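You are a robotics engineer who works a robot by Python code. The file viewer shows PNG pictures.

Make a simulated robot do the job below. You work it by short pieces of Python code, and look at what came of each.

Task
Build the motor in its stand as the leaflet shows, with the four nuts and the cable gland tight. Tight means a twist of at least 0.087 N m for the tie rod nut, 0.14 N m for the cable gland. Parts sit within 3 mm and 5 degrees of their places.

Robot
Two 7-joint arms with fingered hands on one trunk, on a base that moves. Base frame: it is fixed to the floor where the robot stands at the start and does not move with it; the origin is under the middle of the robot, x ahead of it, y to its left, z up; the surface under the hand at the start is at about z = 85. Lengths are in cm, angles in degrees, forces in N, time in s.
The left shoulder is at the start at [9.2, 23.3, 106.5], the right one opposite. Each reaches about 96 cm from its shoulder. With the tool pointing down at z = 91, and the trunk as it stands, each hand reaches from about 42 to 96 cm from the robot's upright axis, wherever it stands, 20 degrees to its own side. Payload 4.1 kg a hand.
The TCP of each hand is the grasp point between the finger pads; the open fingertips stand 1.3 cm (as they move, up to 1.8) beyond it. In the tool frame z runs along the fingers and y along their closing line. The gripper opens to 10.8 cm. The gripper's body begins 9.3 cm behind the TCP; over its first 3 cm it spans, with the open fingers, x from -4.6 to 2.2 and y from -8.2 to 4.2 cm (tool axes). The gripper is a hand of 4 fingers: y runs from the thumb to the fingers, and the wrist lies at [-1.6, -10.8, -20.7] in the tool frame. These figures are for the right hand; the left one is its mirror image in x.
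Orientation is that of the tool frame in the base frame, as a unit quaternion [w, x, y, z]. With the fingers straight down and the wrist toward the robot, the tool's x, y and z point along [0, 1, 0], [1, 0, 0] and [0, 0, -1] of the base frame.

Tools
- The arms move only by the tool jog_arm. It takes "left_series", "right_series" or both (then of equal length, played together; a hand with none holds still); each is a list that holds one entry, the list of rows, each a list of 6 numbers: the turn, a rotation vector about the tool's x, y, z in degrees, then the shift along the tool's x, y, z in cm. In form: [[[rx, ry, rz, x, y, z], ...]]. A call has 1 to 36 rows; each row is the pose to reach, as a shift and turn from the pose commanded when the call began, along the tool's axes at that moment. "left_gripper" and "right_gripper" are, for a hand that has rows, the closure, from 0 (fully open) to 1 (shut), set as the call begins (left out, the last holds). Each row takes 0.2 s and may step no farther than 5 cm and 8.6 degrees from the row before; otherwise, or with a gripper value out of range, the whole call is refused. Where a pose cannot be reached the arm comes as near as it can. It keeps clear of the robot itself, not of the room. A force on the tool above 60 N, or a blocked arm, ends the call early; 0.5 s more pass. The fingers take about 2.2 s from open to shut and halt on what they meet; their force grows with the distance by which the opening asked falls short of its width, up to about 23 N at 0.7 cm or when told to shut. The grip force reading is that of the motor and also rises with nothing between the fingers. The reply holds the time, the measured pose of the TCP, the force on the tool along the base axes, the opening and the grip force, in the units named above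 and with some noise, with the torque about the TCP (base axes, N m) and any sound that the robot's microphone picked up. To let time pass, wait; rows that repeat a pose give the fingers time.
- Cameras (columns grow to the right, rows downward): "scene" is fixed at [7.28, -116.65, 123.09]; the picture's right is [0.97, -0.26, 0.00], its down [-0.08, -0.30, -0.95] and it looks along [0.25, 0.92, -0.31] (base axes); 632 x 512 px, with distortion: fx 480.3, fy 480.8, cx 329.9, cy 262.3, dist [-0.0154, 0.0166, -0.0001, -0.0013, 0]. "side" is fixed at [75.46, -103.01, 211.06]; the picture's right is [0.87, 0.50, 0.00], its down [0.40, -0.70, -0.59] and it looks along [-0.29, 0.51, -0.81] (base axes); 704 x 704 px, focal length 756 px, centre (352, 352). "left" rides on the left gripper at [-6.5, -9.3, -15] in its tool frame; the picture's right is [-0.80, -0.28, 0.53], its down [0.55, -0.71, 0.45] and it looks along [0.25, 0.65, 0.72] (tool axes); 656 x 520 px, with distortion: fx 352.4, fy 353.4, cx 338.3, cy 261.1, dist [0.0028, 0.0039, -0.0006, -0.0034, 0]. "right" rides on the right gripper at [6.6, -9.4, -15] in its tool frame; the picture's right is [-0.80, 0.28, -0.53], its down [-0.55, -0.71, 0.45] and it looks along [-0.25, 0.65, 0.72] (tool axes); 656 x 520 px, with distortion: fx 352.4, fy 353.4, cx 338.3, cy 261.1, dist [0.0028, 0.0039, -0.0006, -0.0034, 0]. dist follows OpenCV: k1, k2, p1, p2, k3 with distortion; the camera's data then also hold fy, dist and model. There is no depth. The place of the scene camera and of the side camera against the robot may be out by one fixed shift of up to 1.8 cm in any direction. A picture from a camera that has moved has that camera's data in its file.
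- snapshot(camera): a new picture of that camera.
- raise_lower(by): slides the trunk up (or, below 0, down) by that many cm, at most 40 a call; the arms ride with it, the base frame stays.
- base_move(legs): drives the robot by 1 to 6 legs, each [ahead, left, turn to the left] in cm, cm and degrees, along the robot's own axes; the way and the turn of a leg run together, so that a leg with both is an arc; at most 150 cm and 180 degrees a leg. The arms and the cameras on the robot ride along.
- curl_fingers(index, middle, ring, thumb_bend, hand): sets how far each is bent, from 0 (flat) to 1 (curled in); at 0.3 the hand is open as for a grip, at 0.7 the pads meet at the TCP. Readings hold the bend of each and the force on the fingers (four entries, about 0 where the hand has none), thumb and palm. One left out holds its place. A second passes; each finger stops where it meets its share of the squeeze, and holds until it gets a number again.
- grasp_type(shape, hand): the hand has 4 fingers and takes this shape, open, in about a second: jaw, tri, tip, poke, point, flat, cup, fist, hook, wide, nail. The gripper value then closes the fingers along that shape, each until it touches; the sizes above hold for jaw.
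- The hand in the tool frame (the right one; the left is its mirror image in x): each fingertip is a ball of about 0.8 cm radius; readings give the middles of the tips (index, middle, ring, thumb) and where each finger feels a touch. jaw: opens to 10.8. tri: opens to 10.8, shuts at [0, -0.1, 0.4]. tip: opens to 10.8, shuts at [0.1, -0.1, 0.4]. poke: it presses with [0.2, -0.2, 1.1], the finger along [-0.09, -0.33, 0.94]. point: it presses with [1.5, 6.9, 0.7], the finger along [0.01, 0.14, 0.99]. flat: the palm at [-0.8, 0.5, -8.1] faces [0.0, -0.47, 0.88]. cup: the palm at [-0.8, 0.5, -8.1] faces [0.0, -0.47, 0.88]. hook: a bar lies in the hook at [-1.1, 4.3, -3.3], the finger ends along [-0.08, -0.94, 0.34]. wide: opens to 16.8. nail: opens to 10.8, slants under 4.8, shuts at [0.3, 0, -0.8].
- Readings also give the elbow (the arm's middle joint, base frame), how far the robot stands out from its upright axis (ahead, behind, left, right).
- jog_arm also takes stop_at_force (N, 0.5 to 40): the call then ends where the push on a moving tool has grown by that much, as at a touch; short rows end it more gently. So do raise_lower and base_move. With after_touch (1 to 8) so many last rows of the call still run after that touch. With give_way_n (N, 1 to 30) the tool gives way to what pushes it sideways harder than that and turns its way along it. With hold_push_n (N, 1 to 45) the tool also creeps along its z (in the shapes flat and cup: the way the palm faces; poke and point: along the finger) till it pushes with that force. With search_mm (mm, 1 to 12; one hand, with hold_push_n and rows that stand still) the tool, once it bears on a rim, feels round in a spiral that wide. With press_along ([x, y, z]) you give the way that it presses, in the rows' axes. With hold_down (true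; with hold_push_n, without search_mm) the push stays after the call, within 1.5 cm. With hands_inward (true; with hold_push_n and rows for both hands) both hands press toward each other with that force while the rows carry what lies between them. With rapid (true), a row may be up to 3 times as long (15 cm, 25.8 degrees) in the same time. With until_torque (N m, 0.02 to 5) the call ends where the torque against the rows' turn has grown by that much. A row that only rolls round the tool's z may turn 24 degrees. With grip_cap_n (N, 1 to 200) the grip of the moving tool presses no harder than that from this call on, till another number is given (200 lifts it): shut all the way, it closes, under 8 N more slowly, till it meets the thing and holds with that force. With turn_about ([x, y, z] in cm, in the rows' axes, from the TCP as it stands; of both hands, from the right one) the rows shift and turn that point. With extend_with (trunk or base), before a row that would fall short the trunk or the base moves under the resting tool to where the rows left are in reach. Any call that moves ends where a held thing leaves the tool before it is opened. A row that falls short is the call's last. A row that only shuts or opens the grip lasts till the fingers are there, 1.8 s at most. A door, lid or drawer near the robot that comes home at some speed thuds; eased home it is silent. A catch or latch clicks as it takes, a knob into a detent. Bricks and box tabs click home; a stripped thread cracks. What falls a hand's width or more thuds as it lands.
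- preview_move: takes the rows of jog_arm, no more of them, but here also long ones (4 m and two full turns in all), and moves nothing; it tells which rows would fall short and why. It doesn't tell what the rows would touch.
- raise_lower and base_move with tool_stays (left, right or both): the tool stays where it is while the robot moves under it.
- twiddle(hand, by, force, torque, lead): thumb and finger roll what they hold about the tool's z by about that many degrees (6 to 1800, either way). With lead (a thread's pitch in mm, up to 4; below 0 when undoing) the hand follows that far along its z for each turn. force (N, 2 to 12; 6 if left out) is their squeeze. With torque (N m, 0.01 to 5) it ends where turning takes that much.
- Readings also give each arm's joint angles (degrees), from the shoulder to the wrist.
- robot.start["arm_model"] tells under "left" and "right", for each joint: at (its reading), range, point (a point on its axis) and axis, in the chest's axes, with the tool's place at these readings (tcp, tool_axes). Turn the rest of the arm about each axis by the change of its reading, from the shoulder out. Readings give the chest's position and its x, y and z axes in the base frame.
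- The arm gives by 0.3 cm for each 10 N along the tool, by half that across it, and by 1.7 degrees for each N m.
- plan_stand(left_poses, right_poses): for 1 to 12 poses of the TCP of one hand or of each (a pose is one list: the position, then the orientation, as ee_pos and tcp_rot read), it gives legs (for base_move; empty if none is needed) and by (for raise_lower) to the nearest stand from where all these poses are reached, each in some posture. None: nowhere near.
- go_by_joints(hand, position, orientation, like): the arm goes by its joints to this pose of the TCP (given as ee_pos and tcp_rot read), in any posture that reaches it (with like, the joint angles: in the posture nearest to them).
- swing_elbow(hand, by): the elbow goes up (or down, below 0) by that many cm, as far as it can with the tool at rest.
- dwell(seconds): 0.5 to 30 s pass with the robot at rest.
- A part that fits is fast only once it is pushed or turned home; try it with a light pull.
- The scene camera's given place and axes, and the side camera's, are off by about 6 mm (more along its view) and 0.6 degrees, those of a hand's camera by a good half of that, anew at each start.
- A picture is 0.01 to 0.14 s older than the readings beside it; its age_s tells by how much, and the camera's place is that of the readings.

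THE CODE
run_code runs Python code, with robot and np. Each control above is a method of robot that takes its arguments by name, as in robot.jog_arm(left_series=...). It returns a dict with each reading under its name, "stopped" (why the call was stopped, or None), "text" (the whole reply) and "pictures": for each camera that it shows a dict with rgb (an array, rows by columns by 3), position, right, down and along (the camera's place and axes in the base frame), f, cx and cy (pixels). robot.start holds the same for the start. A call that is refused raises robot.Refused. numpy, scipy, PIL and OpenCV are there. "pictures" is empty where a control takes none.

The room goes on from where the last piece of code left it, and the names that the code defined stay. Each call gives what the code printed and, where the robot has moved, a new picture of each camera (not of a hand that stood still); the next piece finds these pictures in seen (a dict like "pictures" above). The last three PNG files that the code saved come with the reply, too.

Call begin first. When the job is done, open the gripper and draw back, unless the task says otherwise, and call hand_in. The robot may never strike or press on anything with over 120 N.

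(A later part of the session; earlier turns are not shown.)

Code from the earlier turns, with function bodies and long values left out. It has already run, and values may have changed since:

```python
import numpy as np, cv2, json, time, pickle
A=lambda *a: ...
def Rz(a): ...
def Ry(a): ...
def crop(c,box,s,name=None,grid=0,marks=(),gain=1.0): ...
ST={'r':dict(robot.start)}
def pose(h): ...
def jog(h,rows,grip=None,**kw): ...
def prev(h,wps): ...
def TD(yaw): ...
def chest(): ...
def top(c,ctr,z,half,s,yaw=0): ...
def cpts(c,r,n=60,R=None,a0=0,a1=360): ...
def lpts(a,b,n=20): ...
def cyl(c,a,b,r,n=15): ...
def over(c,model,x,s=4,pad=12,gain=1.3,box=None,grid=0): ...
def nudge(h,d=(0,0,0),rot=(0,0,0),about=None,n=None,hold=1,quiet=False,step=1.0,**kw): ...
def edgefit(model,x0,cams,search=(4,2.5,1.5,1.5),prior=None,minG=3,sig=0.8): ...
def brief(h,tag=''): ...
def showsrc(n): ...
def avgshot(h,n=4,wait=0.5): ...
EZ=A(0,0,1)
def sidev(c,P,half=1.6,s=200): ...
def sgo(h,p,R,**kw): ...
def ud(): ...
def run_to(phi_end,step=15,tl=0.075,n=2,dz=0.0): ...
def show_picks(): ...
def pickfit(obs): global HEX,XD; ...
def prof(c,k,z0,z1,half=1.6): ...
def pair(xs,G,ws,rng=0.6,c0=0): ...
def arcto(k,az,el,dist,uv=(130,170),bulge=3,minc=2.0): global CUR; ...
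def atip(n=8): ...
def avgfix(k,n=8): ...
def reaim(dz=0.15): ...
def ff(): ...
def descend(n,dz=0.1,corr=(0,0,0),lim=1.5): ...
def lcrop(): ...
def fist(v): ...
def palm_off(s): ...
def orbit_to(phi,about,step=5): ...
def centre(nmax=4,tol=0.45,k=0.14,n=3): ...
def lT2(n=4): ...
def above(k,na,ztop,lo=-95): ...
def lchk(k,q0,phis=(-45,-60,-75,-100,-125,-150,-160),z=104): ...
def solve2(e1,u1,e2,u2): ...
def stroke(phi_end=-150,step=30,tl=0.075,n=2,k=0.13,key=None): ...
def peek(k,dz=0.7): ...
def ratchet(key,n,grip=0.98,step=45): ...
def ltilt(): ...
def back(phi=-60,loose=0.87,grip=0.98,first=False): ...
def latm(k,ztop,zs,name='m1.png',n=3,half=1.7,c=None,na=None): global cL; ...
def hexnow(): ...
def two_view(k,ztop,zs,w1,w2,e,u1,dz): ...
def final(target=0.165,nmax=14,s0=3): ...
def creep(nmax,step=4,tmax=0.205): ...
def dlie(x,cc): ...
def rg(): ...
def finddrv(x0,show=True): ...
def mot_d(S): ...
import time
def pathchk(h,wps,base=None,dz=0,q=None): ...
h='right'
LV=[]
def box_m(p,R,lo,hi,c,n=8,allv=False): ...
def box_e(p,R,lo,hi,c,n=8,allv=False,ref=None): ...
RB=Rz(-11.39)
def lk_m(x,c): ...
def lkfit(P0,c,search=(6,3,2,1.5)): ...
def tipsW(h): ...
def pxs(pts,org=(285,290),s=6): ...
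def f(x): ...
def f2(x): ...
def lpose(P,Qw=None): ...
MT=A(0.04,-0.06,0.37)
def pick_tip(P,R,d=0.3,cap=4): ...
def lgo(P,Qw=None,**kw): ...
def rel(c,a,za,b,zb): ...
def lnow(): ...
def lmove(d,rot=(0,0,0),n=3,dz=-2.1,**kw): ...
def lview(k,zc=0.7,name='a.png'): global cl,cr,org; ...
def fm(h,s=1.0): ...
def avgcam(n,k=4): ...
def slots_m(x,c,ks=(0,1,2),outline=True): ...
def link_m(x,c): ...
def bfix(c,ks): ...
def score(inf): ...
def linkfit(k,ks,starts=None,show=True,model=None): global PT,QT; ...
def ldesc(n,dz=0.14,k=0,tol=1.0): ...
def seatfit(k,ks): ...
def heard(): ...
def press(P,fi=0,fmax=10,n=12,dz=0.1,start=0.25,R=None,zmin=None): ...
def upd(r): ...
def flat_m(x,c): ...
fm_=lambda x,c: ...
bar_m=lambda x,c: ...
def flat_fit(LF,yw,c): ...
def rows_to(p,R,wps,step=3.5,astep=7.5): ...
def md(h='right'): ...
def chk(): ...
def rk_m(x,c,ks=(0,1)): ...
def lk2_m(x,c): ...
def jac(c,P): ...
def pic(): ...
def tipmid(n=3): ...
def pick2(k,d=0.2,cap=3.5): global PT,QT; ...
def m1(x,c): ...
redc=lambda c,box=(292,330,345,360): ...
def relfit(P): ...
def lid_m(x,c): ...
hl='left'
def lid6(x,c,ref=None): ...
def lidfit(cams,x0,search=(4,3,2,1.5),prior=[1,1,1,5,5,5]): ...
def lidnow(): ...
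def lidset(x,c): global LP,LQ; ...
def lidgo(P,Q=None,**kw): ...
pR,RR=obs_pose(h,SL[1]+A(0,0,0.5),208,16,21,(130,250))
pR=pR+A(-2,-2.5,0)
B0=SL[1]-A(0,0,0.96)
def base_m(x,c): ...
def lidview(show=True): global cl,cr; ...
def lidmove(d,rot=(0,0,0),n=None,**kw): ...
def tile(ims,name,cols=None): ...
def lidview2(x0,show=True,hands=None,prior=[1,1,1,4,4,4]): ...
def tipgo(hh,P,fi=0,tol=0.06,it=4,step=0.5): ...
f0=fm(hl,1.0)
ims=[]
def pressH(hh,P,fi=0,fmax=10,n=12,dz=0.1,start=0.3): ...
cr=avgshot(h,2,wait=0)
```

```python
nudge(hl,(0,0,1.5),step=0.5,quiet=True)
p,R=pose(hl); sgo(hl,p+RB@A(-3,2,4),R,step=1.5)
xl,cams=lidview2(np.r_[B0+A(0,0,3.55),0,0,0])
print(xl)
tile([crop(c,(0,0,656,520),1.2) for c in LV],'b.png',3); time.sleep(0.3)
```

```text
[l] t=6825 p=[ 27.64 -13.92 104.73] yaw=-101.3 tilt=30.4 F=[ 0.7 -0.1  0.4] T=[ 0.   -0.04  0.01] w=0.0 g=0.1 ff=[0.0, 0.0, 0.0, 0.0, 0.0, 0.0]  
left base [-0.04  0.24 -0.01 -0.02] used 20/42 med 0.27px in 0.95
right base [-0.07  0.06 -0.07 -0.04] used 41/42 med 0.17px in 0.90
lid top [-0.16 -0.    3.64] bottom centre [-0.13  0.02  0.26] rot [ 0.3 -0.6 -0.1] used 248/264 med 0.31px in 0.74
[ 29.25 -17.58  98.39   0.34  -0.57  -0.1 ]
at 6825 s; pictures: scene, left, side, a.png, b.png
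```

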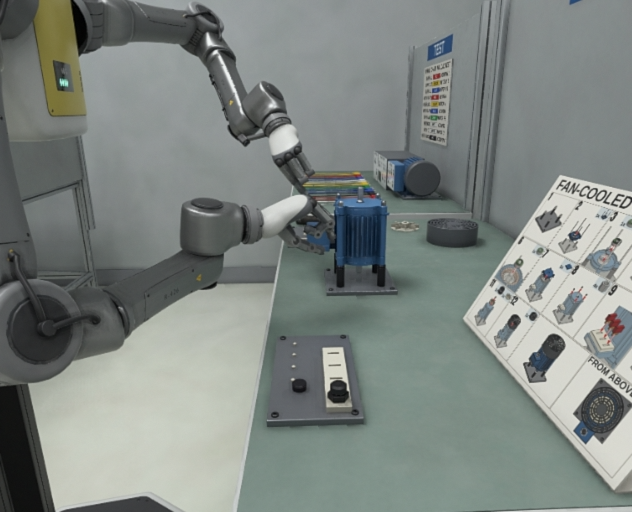

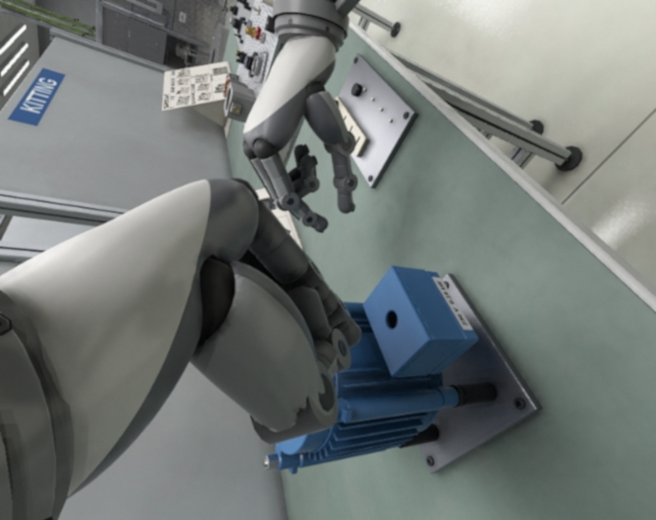

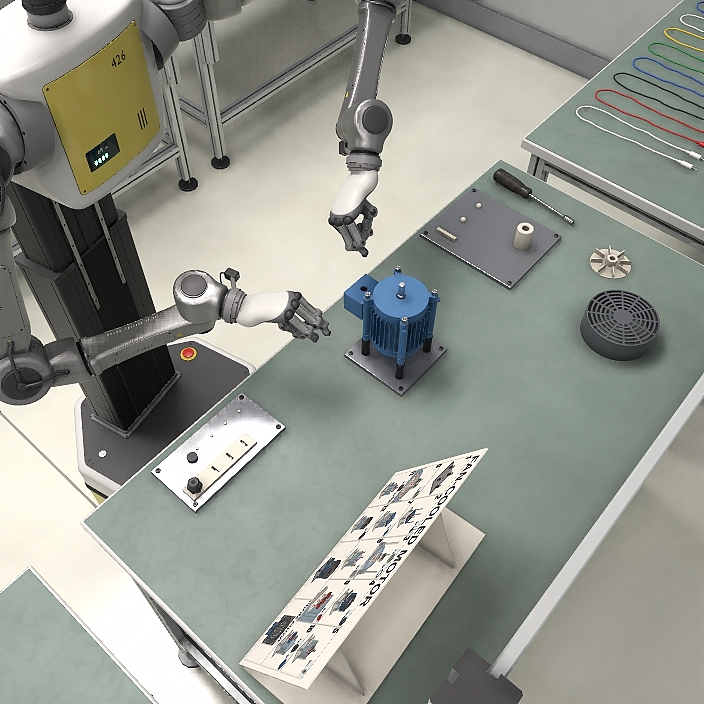

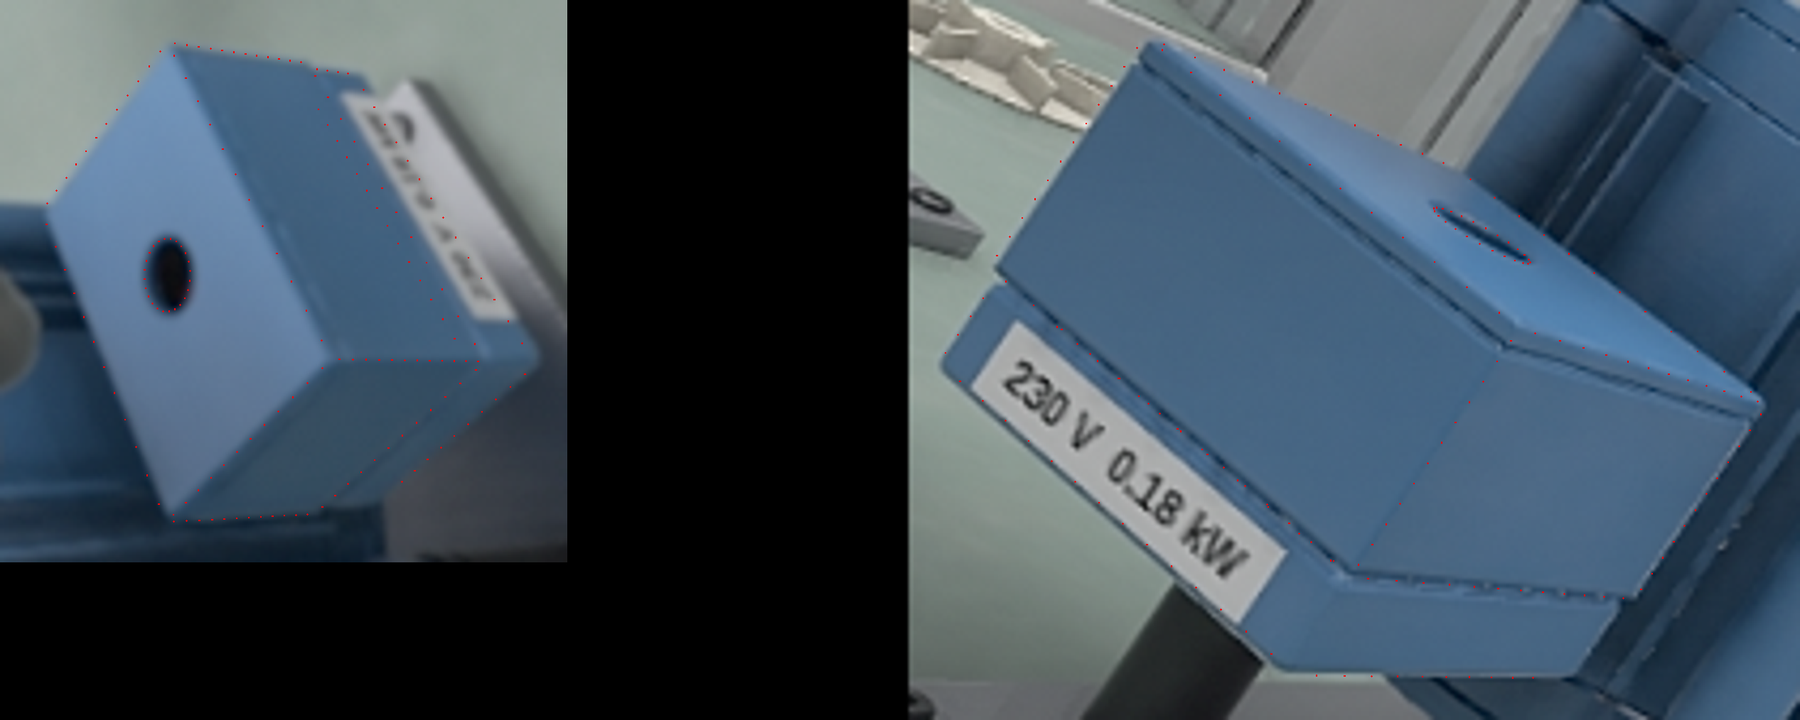

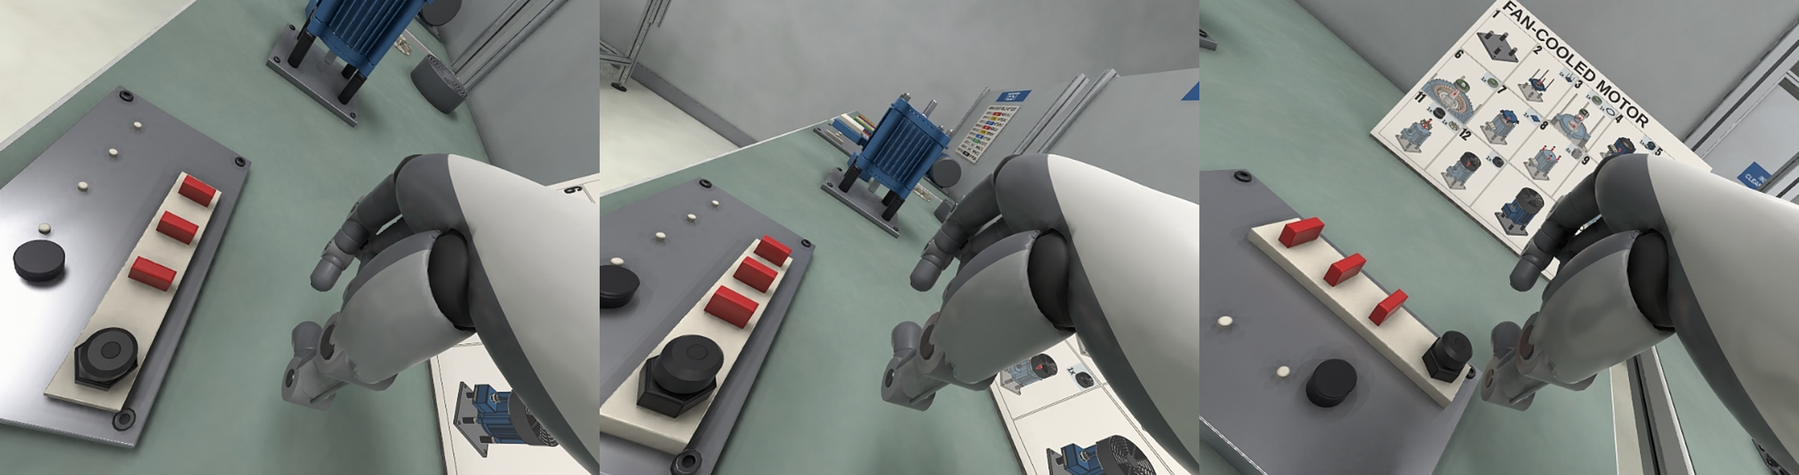

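```python
G0=A(21.4,-64.2,88.3)
tile([sidev(c,G0,2.6,110) for c in LV]+[top(LV[0],(21.4,-64.2),2.6,110,z=88.0) if False else sidev(LV[0],A(17.3,-59.6,86.5),2.6,110),sidev(LV[1],A(17.3,-59.6,86.5),2.6,110),sidev(LV[2],A(17.3,-59.6,86.5),2.6,110)],'a.png',3); time.sleep(0.3)
for c in LV: print((c['position']-G0).round(1))
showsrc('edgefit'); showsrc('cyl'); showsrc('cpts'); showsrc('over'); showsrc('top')
```

```text
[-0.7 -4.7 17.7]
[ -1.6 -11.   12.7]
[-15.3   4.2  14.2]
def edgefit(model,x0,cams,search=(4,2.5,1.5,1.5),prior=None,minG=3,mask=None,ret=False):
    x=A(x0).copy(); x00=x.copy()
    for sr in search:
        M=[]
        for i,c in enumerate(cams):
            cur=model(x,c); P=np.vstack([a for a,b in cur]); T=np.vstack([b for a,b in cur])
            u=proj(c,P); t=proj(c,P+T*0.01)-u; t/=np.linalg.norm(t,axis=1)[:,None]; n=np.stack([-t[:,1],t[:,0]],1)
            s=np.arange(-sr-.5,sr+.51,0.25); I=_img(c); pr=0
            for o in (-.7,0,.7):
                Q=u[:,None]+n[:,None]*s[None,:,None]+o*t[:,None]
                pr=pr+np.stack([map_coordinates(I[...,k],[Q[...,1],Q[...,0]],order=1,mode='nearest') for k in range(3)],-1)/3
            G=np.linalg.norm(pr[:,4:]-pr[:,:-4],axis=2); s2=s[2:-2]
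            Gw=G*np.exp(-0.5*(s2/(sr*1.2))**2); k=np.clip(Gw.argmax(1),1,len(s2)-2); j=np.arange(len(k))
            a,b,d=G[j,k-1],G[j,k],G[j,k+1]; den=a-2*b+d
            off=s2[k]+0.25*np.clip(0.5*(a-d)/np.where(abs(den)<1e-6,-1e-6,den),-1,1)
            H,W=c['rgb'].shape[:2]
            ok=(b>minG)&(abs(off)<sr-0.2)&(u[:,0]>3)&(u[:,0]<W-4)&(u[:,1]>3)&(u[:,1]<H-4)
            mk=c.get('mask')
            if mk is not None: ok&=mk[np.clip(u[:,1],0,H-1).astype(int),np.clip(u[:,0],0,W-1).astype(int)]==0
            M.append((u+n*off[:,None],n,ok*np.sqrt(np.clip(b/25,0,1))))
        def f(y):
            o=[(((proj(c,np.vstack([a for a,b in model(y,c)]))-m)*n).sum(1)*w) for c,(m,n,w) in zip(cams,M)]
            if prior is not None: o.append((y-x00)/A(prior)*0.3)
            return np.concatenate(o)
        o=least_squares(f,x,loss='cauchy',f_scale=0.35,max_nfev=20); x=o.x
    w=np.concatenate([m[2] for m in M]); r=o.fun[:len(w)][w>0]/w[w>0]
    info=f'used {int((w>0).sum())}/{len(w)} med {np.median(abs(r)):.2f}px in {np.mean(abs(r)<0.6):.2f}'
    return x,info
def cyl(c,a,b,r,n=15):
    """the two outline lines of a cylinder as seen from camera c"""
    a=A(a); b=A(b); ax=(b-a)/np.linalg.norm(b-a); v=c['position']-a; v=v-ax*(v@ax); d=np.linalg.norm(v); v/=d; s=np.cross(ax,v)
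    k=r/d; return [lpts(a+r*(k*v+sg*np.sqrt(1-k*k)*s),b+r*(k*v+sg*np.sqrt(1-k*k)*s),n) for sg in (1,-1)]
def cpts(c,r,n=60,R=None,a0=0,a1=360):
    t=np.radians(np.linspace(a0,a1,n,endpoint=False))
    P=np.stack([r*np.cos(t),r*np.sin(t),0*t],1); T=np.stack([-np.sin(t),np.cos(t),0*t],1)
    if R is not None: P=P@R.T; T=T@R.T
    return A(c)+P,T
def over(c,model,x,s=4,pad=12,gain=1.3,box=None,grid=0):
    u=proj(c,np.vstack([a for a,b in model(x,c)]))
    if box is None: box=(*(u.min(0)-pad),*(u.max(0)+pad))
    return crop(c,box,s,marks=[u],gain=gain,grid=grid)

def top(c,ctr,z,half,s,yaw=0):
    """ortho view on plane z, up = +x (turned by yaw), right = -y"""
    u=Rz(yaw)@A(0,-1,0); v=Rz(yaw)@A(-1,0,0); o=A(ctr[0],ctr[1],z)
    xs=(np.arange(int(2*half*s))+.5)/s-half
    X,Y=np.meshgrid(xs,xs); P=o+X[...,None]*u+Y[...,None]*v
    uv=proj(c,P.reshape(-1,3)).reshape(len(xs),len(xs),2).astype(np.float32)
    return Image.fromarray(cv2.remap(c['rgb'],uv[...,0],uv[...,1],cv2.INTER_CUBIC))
at 6825 s; pictures: a.png
```

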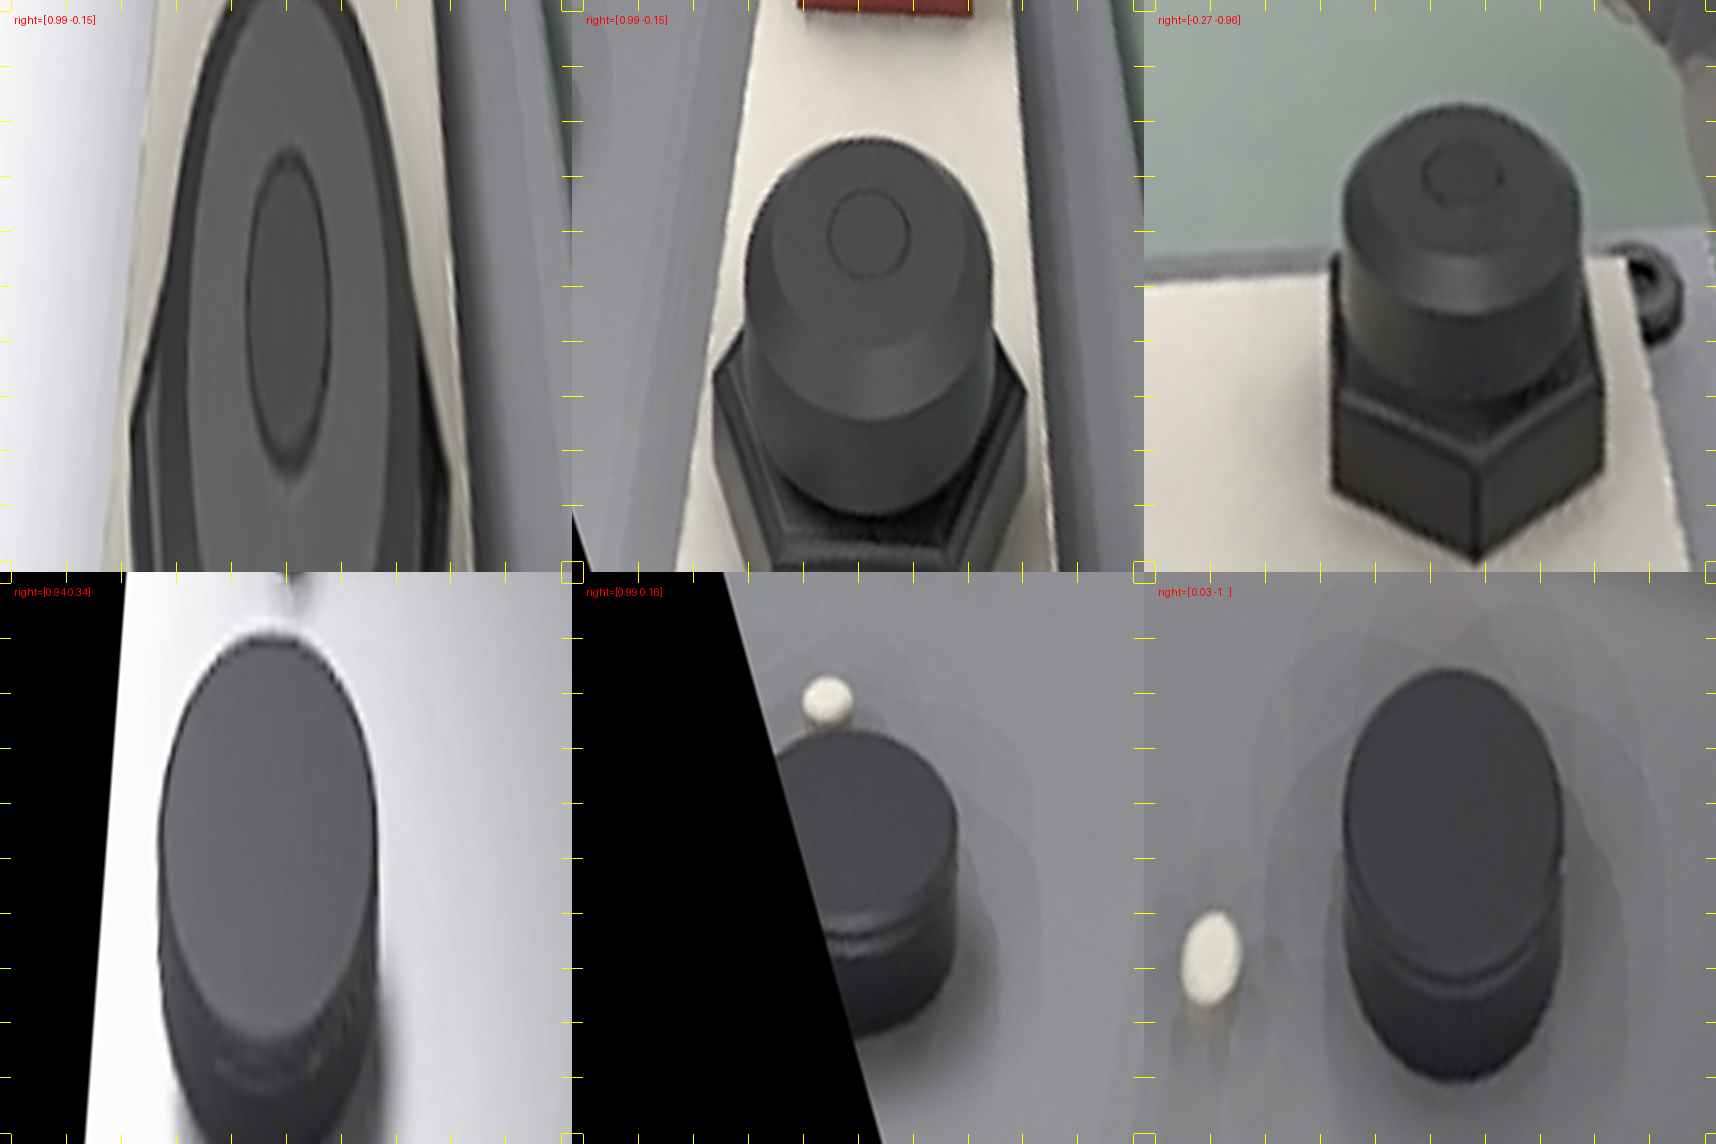

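```python
def hexp(P,Q,rc,z,k): a=np.radians(60*k); return A(P)+Q@A(rc*np.cos(a),rc*np.sin(a),z)
def gl_m(x,c):
    P=A(x[0],x[1],x[2]); Q=RB@Rz(x[3]); rc,hh,rd,hd,ht=x[4:9]; L=[]
    for k in range(6):
        n=Q@A(np.cos(np.radians(60*k+30)),np.sin(np.radians(60*k+30)),0)
        v=c['position0'] if 'position0' in c else c['position']
        n0=RB@A(np.cos(np.radians(60*k+30)),np.sin(np.radians(60*k+30)),0)
        if n0@(v-(G0+n0*1.2))>1.5: L.append(lpts(hexp(P,Q,rc,0,k)*.9+.1*hexp(P,Q,rc,0,k+1),hexp(P,Q,rc,0,k)*.1+.9*hexp(P,Q,rc,0,k+1),8)); L.append(lpts(hexp(P,Q,rc,hh,k)*.9+.1*hexp(P,Q,rc,hh,k+1),hexp(P,Q,rc,hh,k)*.1+.9*hexp(P,Q,rc,hh,k+1),8))
    L+= [cpts(P+A(0,0,hd),rd,30),cpts(P+A(0,0,ht),0.35,16)]
    return L
xg,inf=edgefit(gl_m,A(21.45,-64.22,87.06,0,1.41,0.75,1.05,2.0,2.35),LV,search=(5,4,3,2,1.5)); print(xg.round(2),inf)
def cap_m(x,c):
    P=A(x[:3]); az=np.degrees(np.arctan2(c['position'][1]+59.6,c['position'][0]-17.3))
    return [cpts(P+A(0,0,x[4]),x[3],30,a0=az+80,a1=az+280),cpts(P,x[3],20,a0=az-70,a1=az+70)]
xc,inf=edgefit(cap_m,A(17.3,-59.6,86.1,0.97,1.0),LV,search=(5,4,3,2,1.5)); print(xc.round(2),inf)
tile([over(c,gl_m,xg,7,pad=10) for c in LV]+[over(c,cap_m,xc,7,pad=10) for c in LV],'a.png',3); time.sleep(0.3)
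print(robot.twiddle.__doc__)
```

```text
[ 21.42 -64.33  87.13  -1.82   1.46   1.     0.93   1.84   2.5 ] used 147/234 med 0.51px in 0.56
[ 17.21 -59.81  86.19   0.99   0.9 ] used 118/150 med 0.13px in 0.88
None
at 6825 s; pictures: a.png
```

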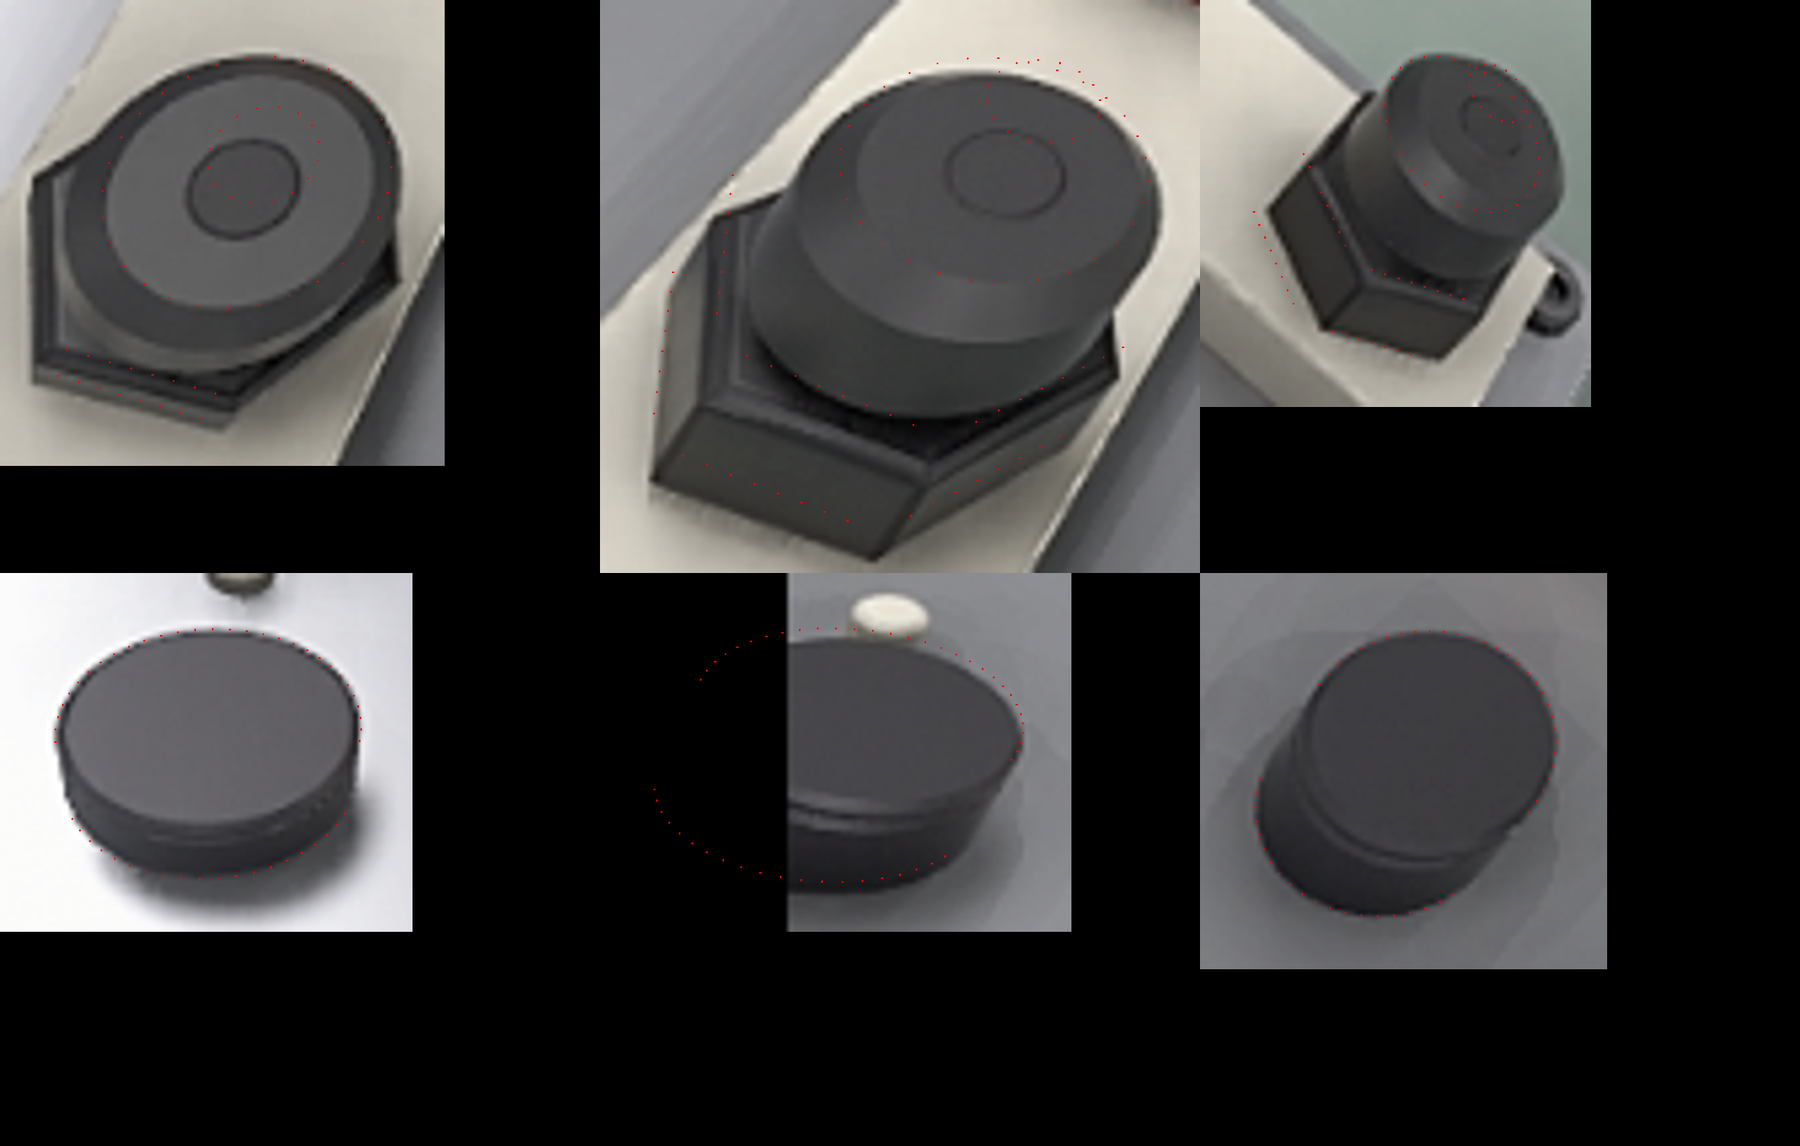

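```python
def sv_pt(c,P,px,py,half,s):
    d=A(P)-c['position']; d[2]=0; d/=np.linalg.norm(d); u=A(d[1],-d[0],0); return A(P)+(px/s-half)*u-(py/s-half)*EZ
def tri_pts(cs,Ps):
    M=np.zeros((3,3)); b=np.zeros(3)
    for c,P in zip(cs,Ps):
        d=P-c['position']; d/=np.linalg.norm(d); N=np.eye(3)-np.outer(d,d); M+=N; b+=N@P
    return np.linalg.solve(M,b)
GT=tri_pts(LV,[sv_pt(LV[0],G0,288,312,2.6,110),sv_pt(LV[1],G0,296,233,2.6,110),sv_pt(LV[2],G0,319,175,2.6,110)]); print(GT)
def gl_m(x,c):
    P=A(x[0],x[1],x[2]); Q=RB@Rz(x[3]); rc,hh,rd,hd,ht,rt=x[4:10]; L=[]
    for k in range(6):
        n0=RB@A(np.cos(np.radians(60*k+30)),np.sin(np.radians(60*k+30)),0)
        if n0@(c['position']-(G0+n0*1.2))>1.5:
            for z in (0,hh): L.append(lpts(hexp(P,Q,rc,z,k)*.9+.1*hexp(P,Q,rc,z,k+1),hexp(P,Q,rc,z,k)*.1+.9*hexp(P,Q,rc,z,k+1),8))
    az=np.degrees(np.arctan2(c['position'][1]-G0[1],c['position'][0]-G0[0]))
    L+= [cpts(P+A(0,0,hd),rd,30,a0=az-110,a1=az+110),cpts(P+A(0,0,ht),0.36,16),cpts(P+A(0,0,ht),rt,24)]
    return L
xg,inf=edgefit(gl_m,A(GT[0],GT[1],87.06,0,1.41,0.75,1.07,GT[2]-87.06-0.35,GT[2]-87.06,0.83),LV,search=(3,3,2,1.5)); print(xg.round(2),inf)
tile([over(c,gl_m,xg,7,pad=10) for c in LV],'a.png',3); time.sleep(0.3)
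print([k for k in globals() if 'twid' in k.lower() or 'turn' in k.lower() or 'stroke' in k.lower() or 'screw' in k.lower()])
```

```text
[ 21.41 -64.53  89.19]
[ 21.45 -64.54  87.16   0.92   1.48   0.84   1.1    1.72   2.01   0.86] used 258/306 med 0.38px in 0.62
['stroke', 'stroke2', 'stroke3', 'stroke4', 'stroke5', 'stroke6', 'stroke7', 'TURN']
at 6825 s; pictures: a.png
```

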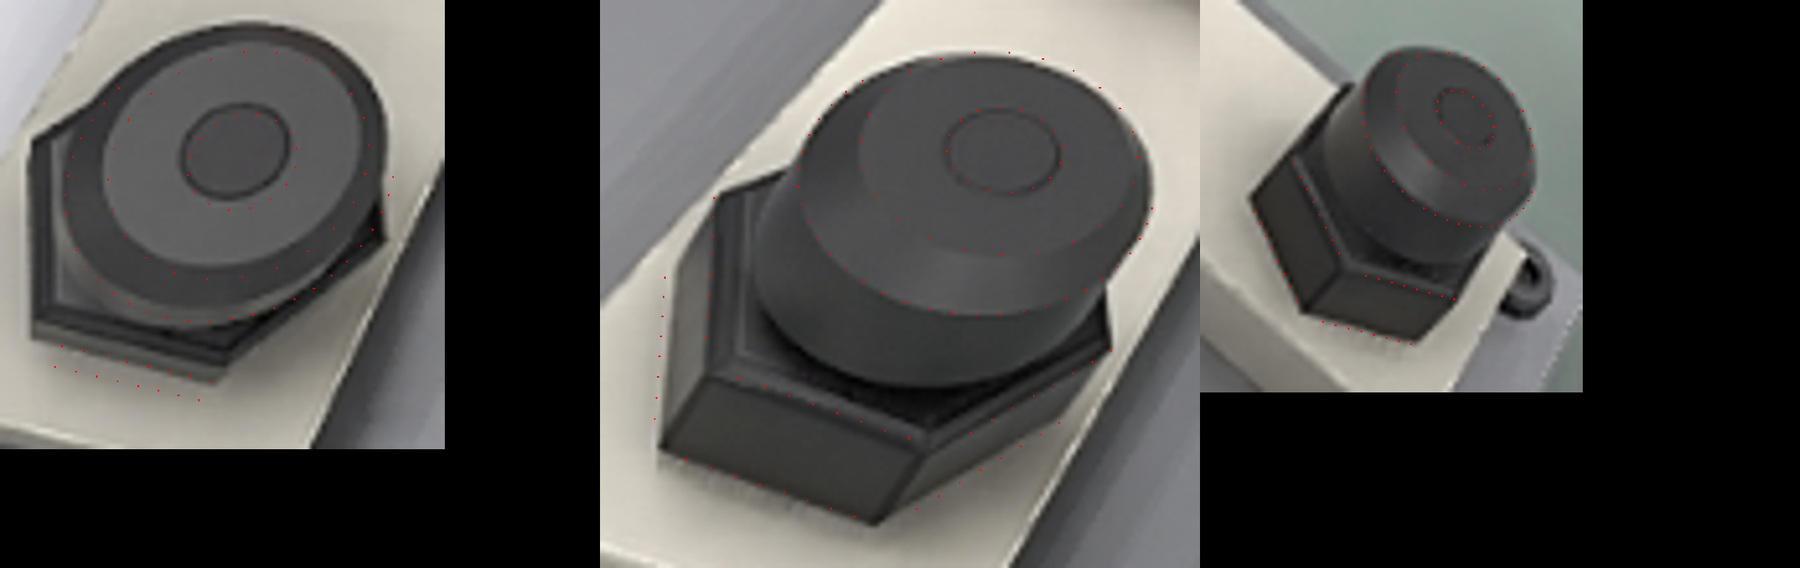

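```python
HH=A(29.3,-17.58,98.35); GP=A(21.42,-64.5,87.1)
def RG(psi,lean=35): return Rz(psi)@TD(78.61)@Ry(-lean)
cp,cR=chest()
for seed in ([20,60,-45,125,50,-45,-25],ST['r'][h+'_joint angles']):
    print('seed',seed)
    wps=[(GP+A(0,0,1.45)-RG(0)@MT,RG(0)),(GP+A(0,0,14),RG(0)),(HH+A(-4,-10,6),RG(0))]+[(HH+A(0,0,1.5)-RG(ps)@MT,RG(ps)) for ps in (0,25,50,25,0,-25,-40)]
    pathchk(h,wps,q=seed)
M_=RB@np.diag([1,-1,1])@RB.T; pLm=B0+M_@(pR-B0); RLm=M_@RR@np.diag([-1,1,1.]); print(pLm)
pathchk(hl,[(pLm,RLm)]); print(prev(hl,[(pLm,RLm)])[:200])
print(prev(h,[(GP+A(0,0,14),RG(0)),(GP+A(0,0,1.45)-RG(0)@MT,RG(0))])[:200])
```

```text
seed [20, 60, -45, 125, 50, -45, -25]
   [ 21.3 -64.4  88.9] [ -5.  67. -41. 120.  35. -19. -37.] 0 motor 45.6 35.3 leaf 35.3
   [ 21.4 -64.5 101.1] [ -6.  81. -31. 134.  39. -23. -28.] 0 motor 46.7 35.4 leaf 41.2
   [ 25.3 -27.6 104.4] [ 33.  26. -63. 130.   9. -77.  -5.] 0 motor 19.2 2.4 leaf 41.2
   [ 29.1 -17.5 100.2] [ 37.  13. -66. 109.   6. -70.  -3.] 0 motor 10.8 0.0 leaf 39.9
   [ 29.1 -17.6 100.2] [ 45.  24. -69. 112.  31. -53. -23.] 0 motor 9.3 0.0 leaf 38.5
   [ 29.1 -17.6 100.2] [ 61.  31. -78. 108.  69. -36. -56.] 0 motor 7.6 0.0 leaf 32.7
   [ 29.1 -17.6 100.2] [ 47.  25. -71. 112.  30. -51. -20.] 0 motor 9.3 0.0 leaf 38.5
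   [ 29.1 -17.5 100.2] [ 39.  14. -68. 109.   7. -70.  -1.] 0 motor 10.8 0.0 leaf 39.5
   [ 29.2 -17.4 100.2] [ 36.   2. -67. 101. -10. -86.  14.] 0 motor 11.7 0.0 leaf 41.1
   [ 29.2 -17.4 100.2] [ 36.  -4. -65.  93. -17. -94.  23.] 0 motor 11.8 0.0 leaf 42.3
seed [4.0, 21.4, -54.2, 106.8, -64.1, -41.8, 81.6]
   [ 21.3 -64.4  88.9] [  7.  74. -56. 104. -53.   3.  57.] 0 motor 45.6 35.3 leaf 35.3
   [ 21.4 -64.5 101.1] [ 21.  92. -66. 119. -50.  -1.  67.] 0 motor 46.7 35.4 leaf 41.2
   [ 25.3 -27.6 104.4] [  81.   39. -113.  129.    1.  -59.   56.] 0 motor 19.2 2.4 leaf 42.3
   [ 29.1 -17.5 100.2] [  80.   23. -110.  110.    7.  -55.   56.] 0 motor 10.8 0.0 leaf 39.8
   [ 29.1 -17.6 100.2] [  82.   29. -113.  106.   -1.  -26.   45.] 0 motor 9.3 0.0 leaf 37.4
   [ 29.1 -17.6 100.2] [  83.   31. -113.   95.   -6.    5.   34.] 0 motor 7.6 0.0 leaf 31.2
   [ 29.1 -17.6 100.2] [  82.   29. -113.  106.   -2.  -25.   46.] 0 motor 9.3 0.0 leaf 37.3
   [ 29.1 -17.5 100.2] [  81.   23. -111.  110.    7.  -54.   57.] 0 motor 10.8 0.0 leaf 39.9
   [ 29.2 -17.4 100.2] [  79.   14. -106.  107.   18.  -79.   67.] 0 motor 11.7 0.0 leaf 39.5
   [ 29.2 -17.4 100.2] [  78.    9. -103.  102.   25.  -91.   73.] 0 motor 11.8 0.0 leaf 39.7
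[32.99 -4.14 98.45]
   [33.  -4.1 98.4] [  1.  51. -34. 106.  16.   8.  26.] 0 motor 20.7 4.7 leaf 58.7
every row is in reach
left fingertips at the last pose, as now bent (base frame): [[33.0, -4.5, 98.5], [30.4, -1.0, 101.9], [30.9, 0.9, 102.2], [29.9, -2.6, 101.5]]
every row is in reach
right fingertips at the last pose, as now bent (base frame): [[21.8, -62.9, 88.5], [19.0, -64.4, 93.5], [19.9, -65.0, 95.2], [21.1, -66.0, 88.6]]
at 6825 s; pictures: scene, side
```

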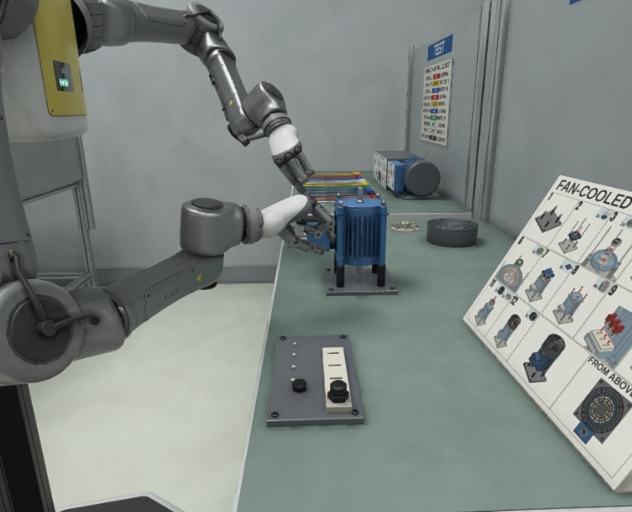

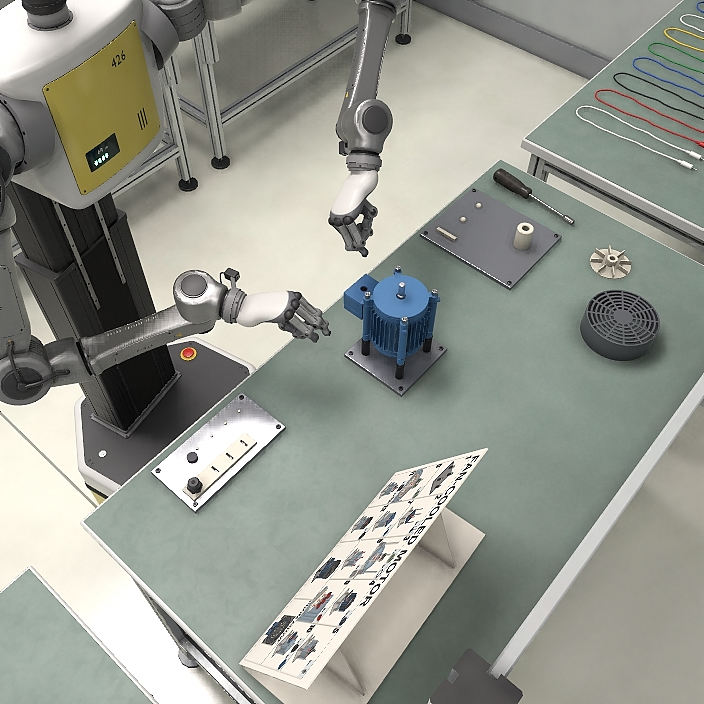

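```python
p,R=pose(hl); sgo(hl,A(27,-3,106),R,step=2.5)
sgo(hl,pLm+A(-2,2,4),RLm,step=2.5); sgo(hl,pLm+A(-0.5,1,0),RLm,step=2)
p,R=pose(h); sgo(h,A(24,-45,101),R,step=3)
sgo(h,GP+A(0,0,8),RG(0),step=3); r=jog(h,[[0]*6]*3,grip=0.68,grip_cap_n=4); brief(h); print(r[h+'_joint angles'],r[h+'_fingertips'])
sgo(h,GP+A(0,0,4.2)-RG(0)@MT,RG(0),step=1.5)
c=avgshot(h,3); 
def gl_e(P,Q,c,stub=None,hexe=True):
    L=[]; v=(c['position']-P)@Q; az=np.degrees(np.arctan2(v[1],v[0]))
    if hexe:
        for k in range(6):
            if np.cos(np.radians(60*k+30-az))>0.25:
                for z in (0,0.78): L.append(lpts(hexp(P,Q,1.43,z,k)*.9+.1*hexp(P,Q,1.43,z,k+1),hexp(P,Q,1.43,z,k)*.1+.9*hexp(P,Q,1.43,z,k+1),8))
    return L
def gl2(x,c,Q0=RB):
    P=A(x[:3]); Q=Q0@Rz(x[3]); v=(c['position']-GP)@Q0; az=np.degrees(np.arctan2(v[1],v[0])); L=[]
    for k in range(6):
        if np.cos(np.radians(60*k+30-az))>0.25: L.append(lpts(hexp(P,Q,1.43,0,k)*.9+.1*hexp(P,Q,1.43,0,k+1),hexp(P,Q,1.43,0,k)*.1+.9*hexp(P,Q,1.43,0,k+1),8))
    return L+[cpts(P+A(0,0,2.03),0.85,16,R=Q0,a0=az+110,a1=az+250),cpts(P+A(0,0,2.03),0.36,16)]+cyl(c,P+A(0,0,1.1),P+A(0,0,1.7),1.08,6)
x,inf=edgefit(gl2,np.r_[GP,0],[c],search=(5,4,3,2,1.5),prior=[1,1,.05,3]); print(x.round(2),inf)
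tile([over(c,gl2,x,7,pad=30),sidev(c,GP+A(0,0,2),4,100)],'a.png'); time.sleep(0.3)
```

```text
[l] t=6826 p=[ 26.91  -3.13 106.15] yaw=-101.4 tilt=30.5 F=[0.1 0.8 0.2] T=[-0.02 -0.02  0.02] w=0.0 g=0.1 ff=[0.0, 0.0, 0.0, 0.1, 0.1, 0.0]  
[l] t=6830 p=[ 31.16  -2.09 102.54] yaw=-38.8 tilt=46.4 F=[ 0.2  0.5 -0.1] T=[-0.05 -0.02  0.01] w=0.0 g=0.1 ff=[0.0, 0.0, 0.1, 0.0, 0.0, 0.0]  
[l] t=6831 p=[32.44 -3.42 98.4 ] yaw=-38.3 tilt=47.3 F=[-0.2 -1.   1.2] T=[0.01 0.   0.01] w=0.0 g=0.0 ff=[0.0, 0.0, 0.0, 0.1, 0.1, 0.0]  
[r] t=6832 p=[ 23.9  -44.89 101.  ] yaw=15.5 tilt=46.9 F=[-0.1 -0.1  0. ] T=[-0.02 -0.02 -0.02] w=1.76 g=0.0 ff=[0.1, 0.1, 0.0, 0.0, 0.1, 0.0]  
[r] t=6836 p=[ 21.49 -64.41  95.03] yaw=78.4 tilt=35.2 F=[ 0.1  0.6 -0.2] T=[ 0.01 -0.02  0.  ] w=1.76 g=0.1 ff=[0.0, 0.0, 0.1, 0.0, 0.0, 0.0]  
[r] t=6837 p=[ 21.49 -64.41  95.04] yaw=78.3 tilt=35.2 F=[ 1.6  0.6 -0.4] T=[ 0.02 -0.01  0.01] w=3.39 g=0.2 ff=[0.0, 0.0, 0.0, 0.0, 0.0, 0.0]  
[15.9, 84.2, -63.8, 112.4, -59.2, -0.8, 71.3] [[0.01, 2.51, 0.42], [-0.9, -0.36, -5.04], [-2.7, -0.87, -5.86], [-0.23, -2.48, 0.31]]
[r] t=6838 p=[ 21.21 -64.52  91.56] yaw=78.3 tilt=35.2 F=[-0.4  0.1  0.4] T=[ 0.   -0.01  0.02] w=3.39 g=0.1 ff=[0.0, 0.0, 0.1, 0.1, 0.0, 0.1]  
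[ 21.3  -64.53  87.08   0.07] used 68/68 med 0.23px in 0.90
at 6839 s; pictures: scene, right, left, side, a.png
```

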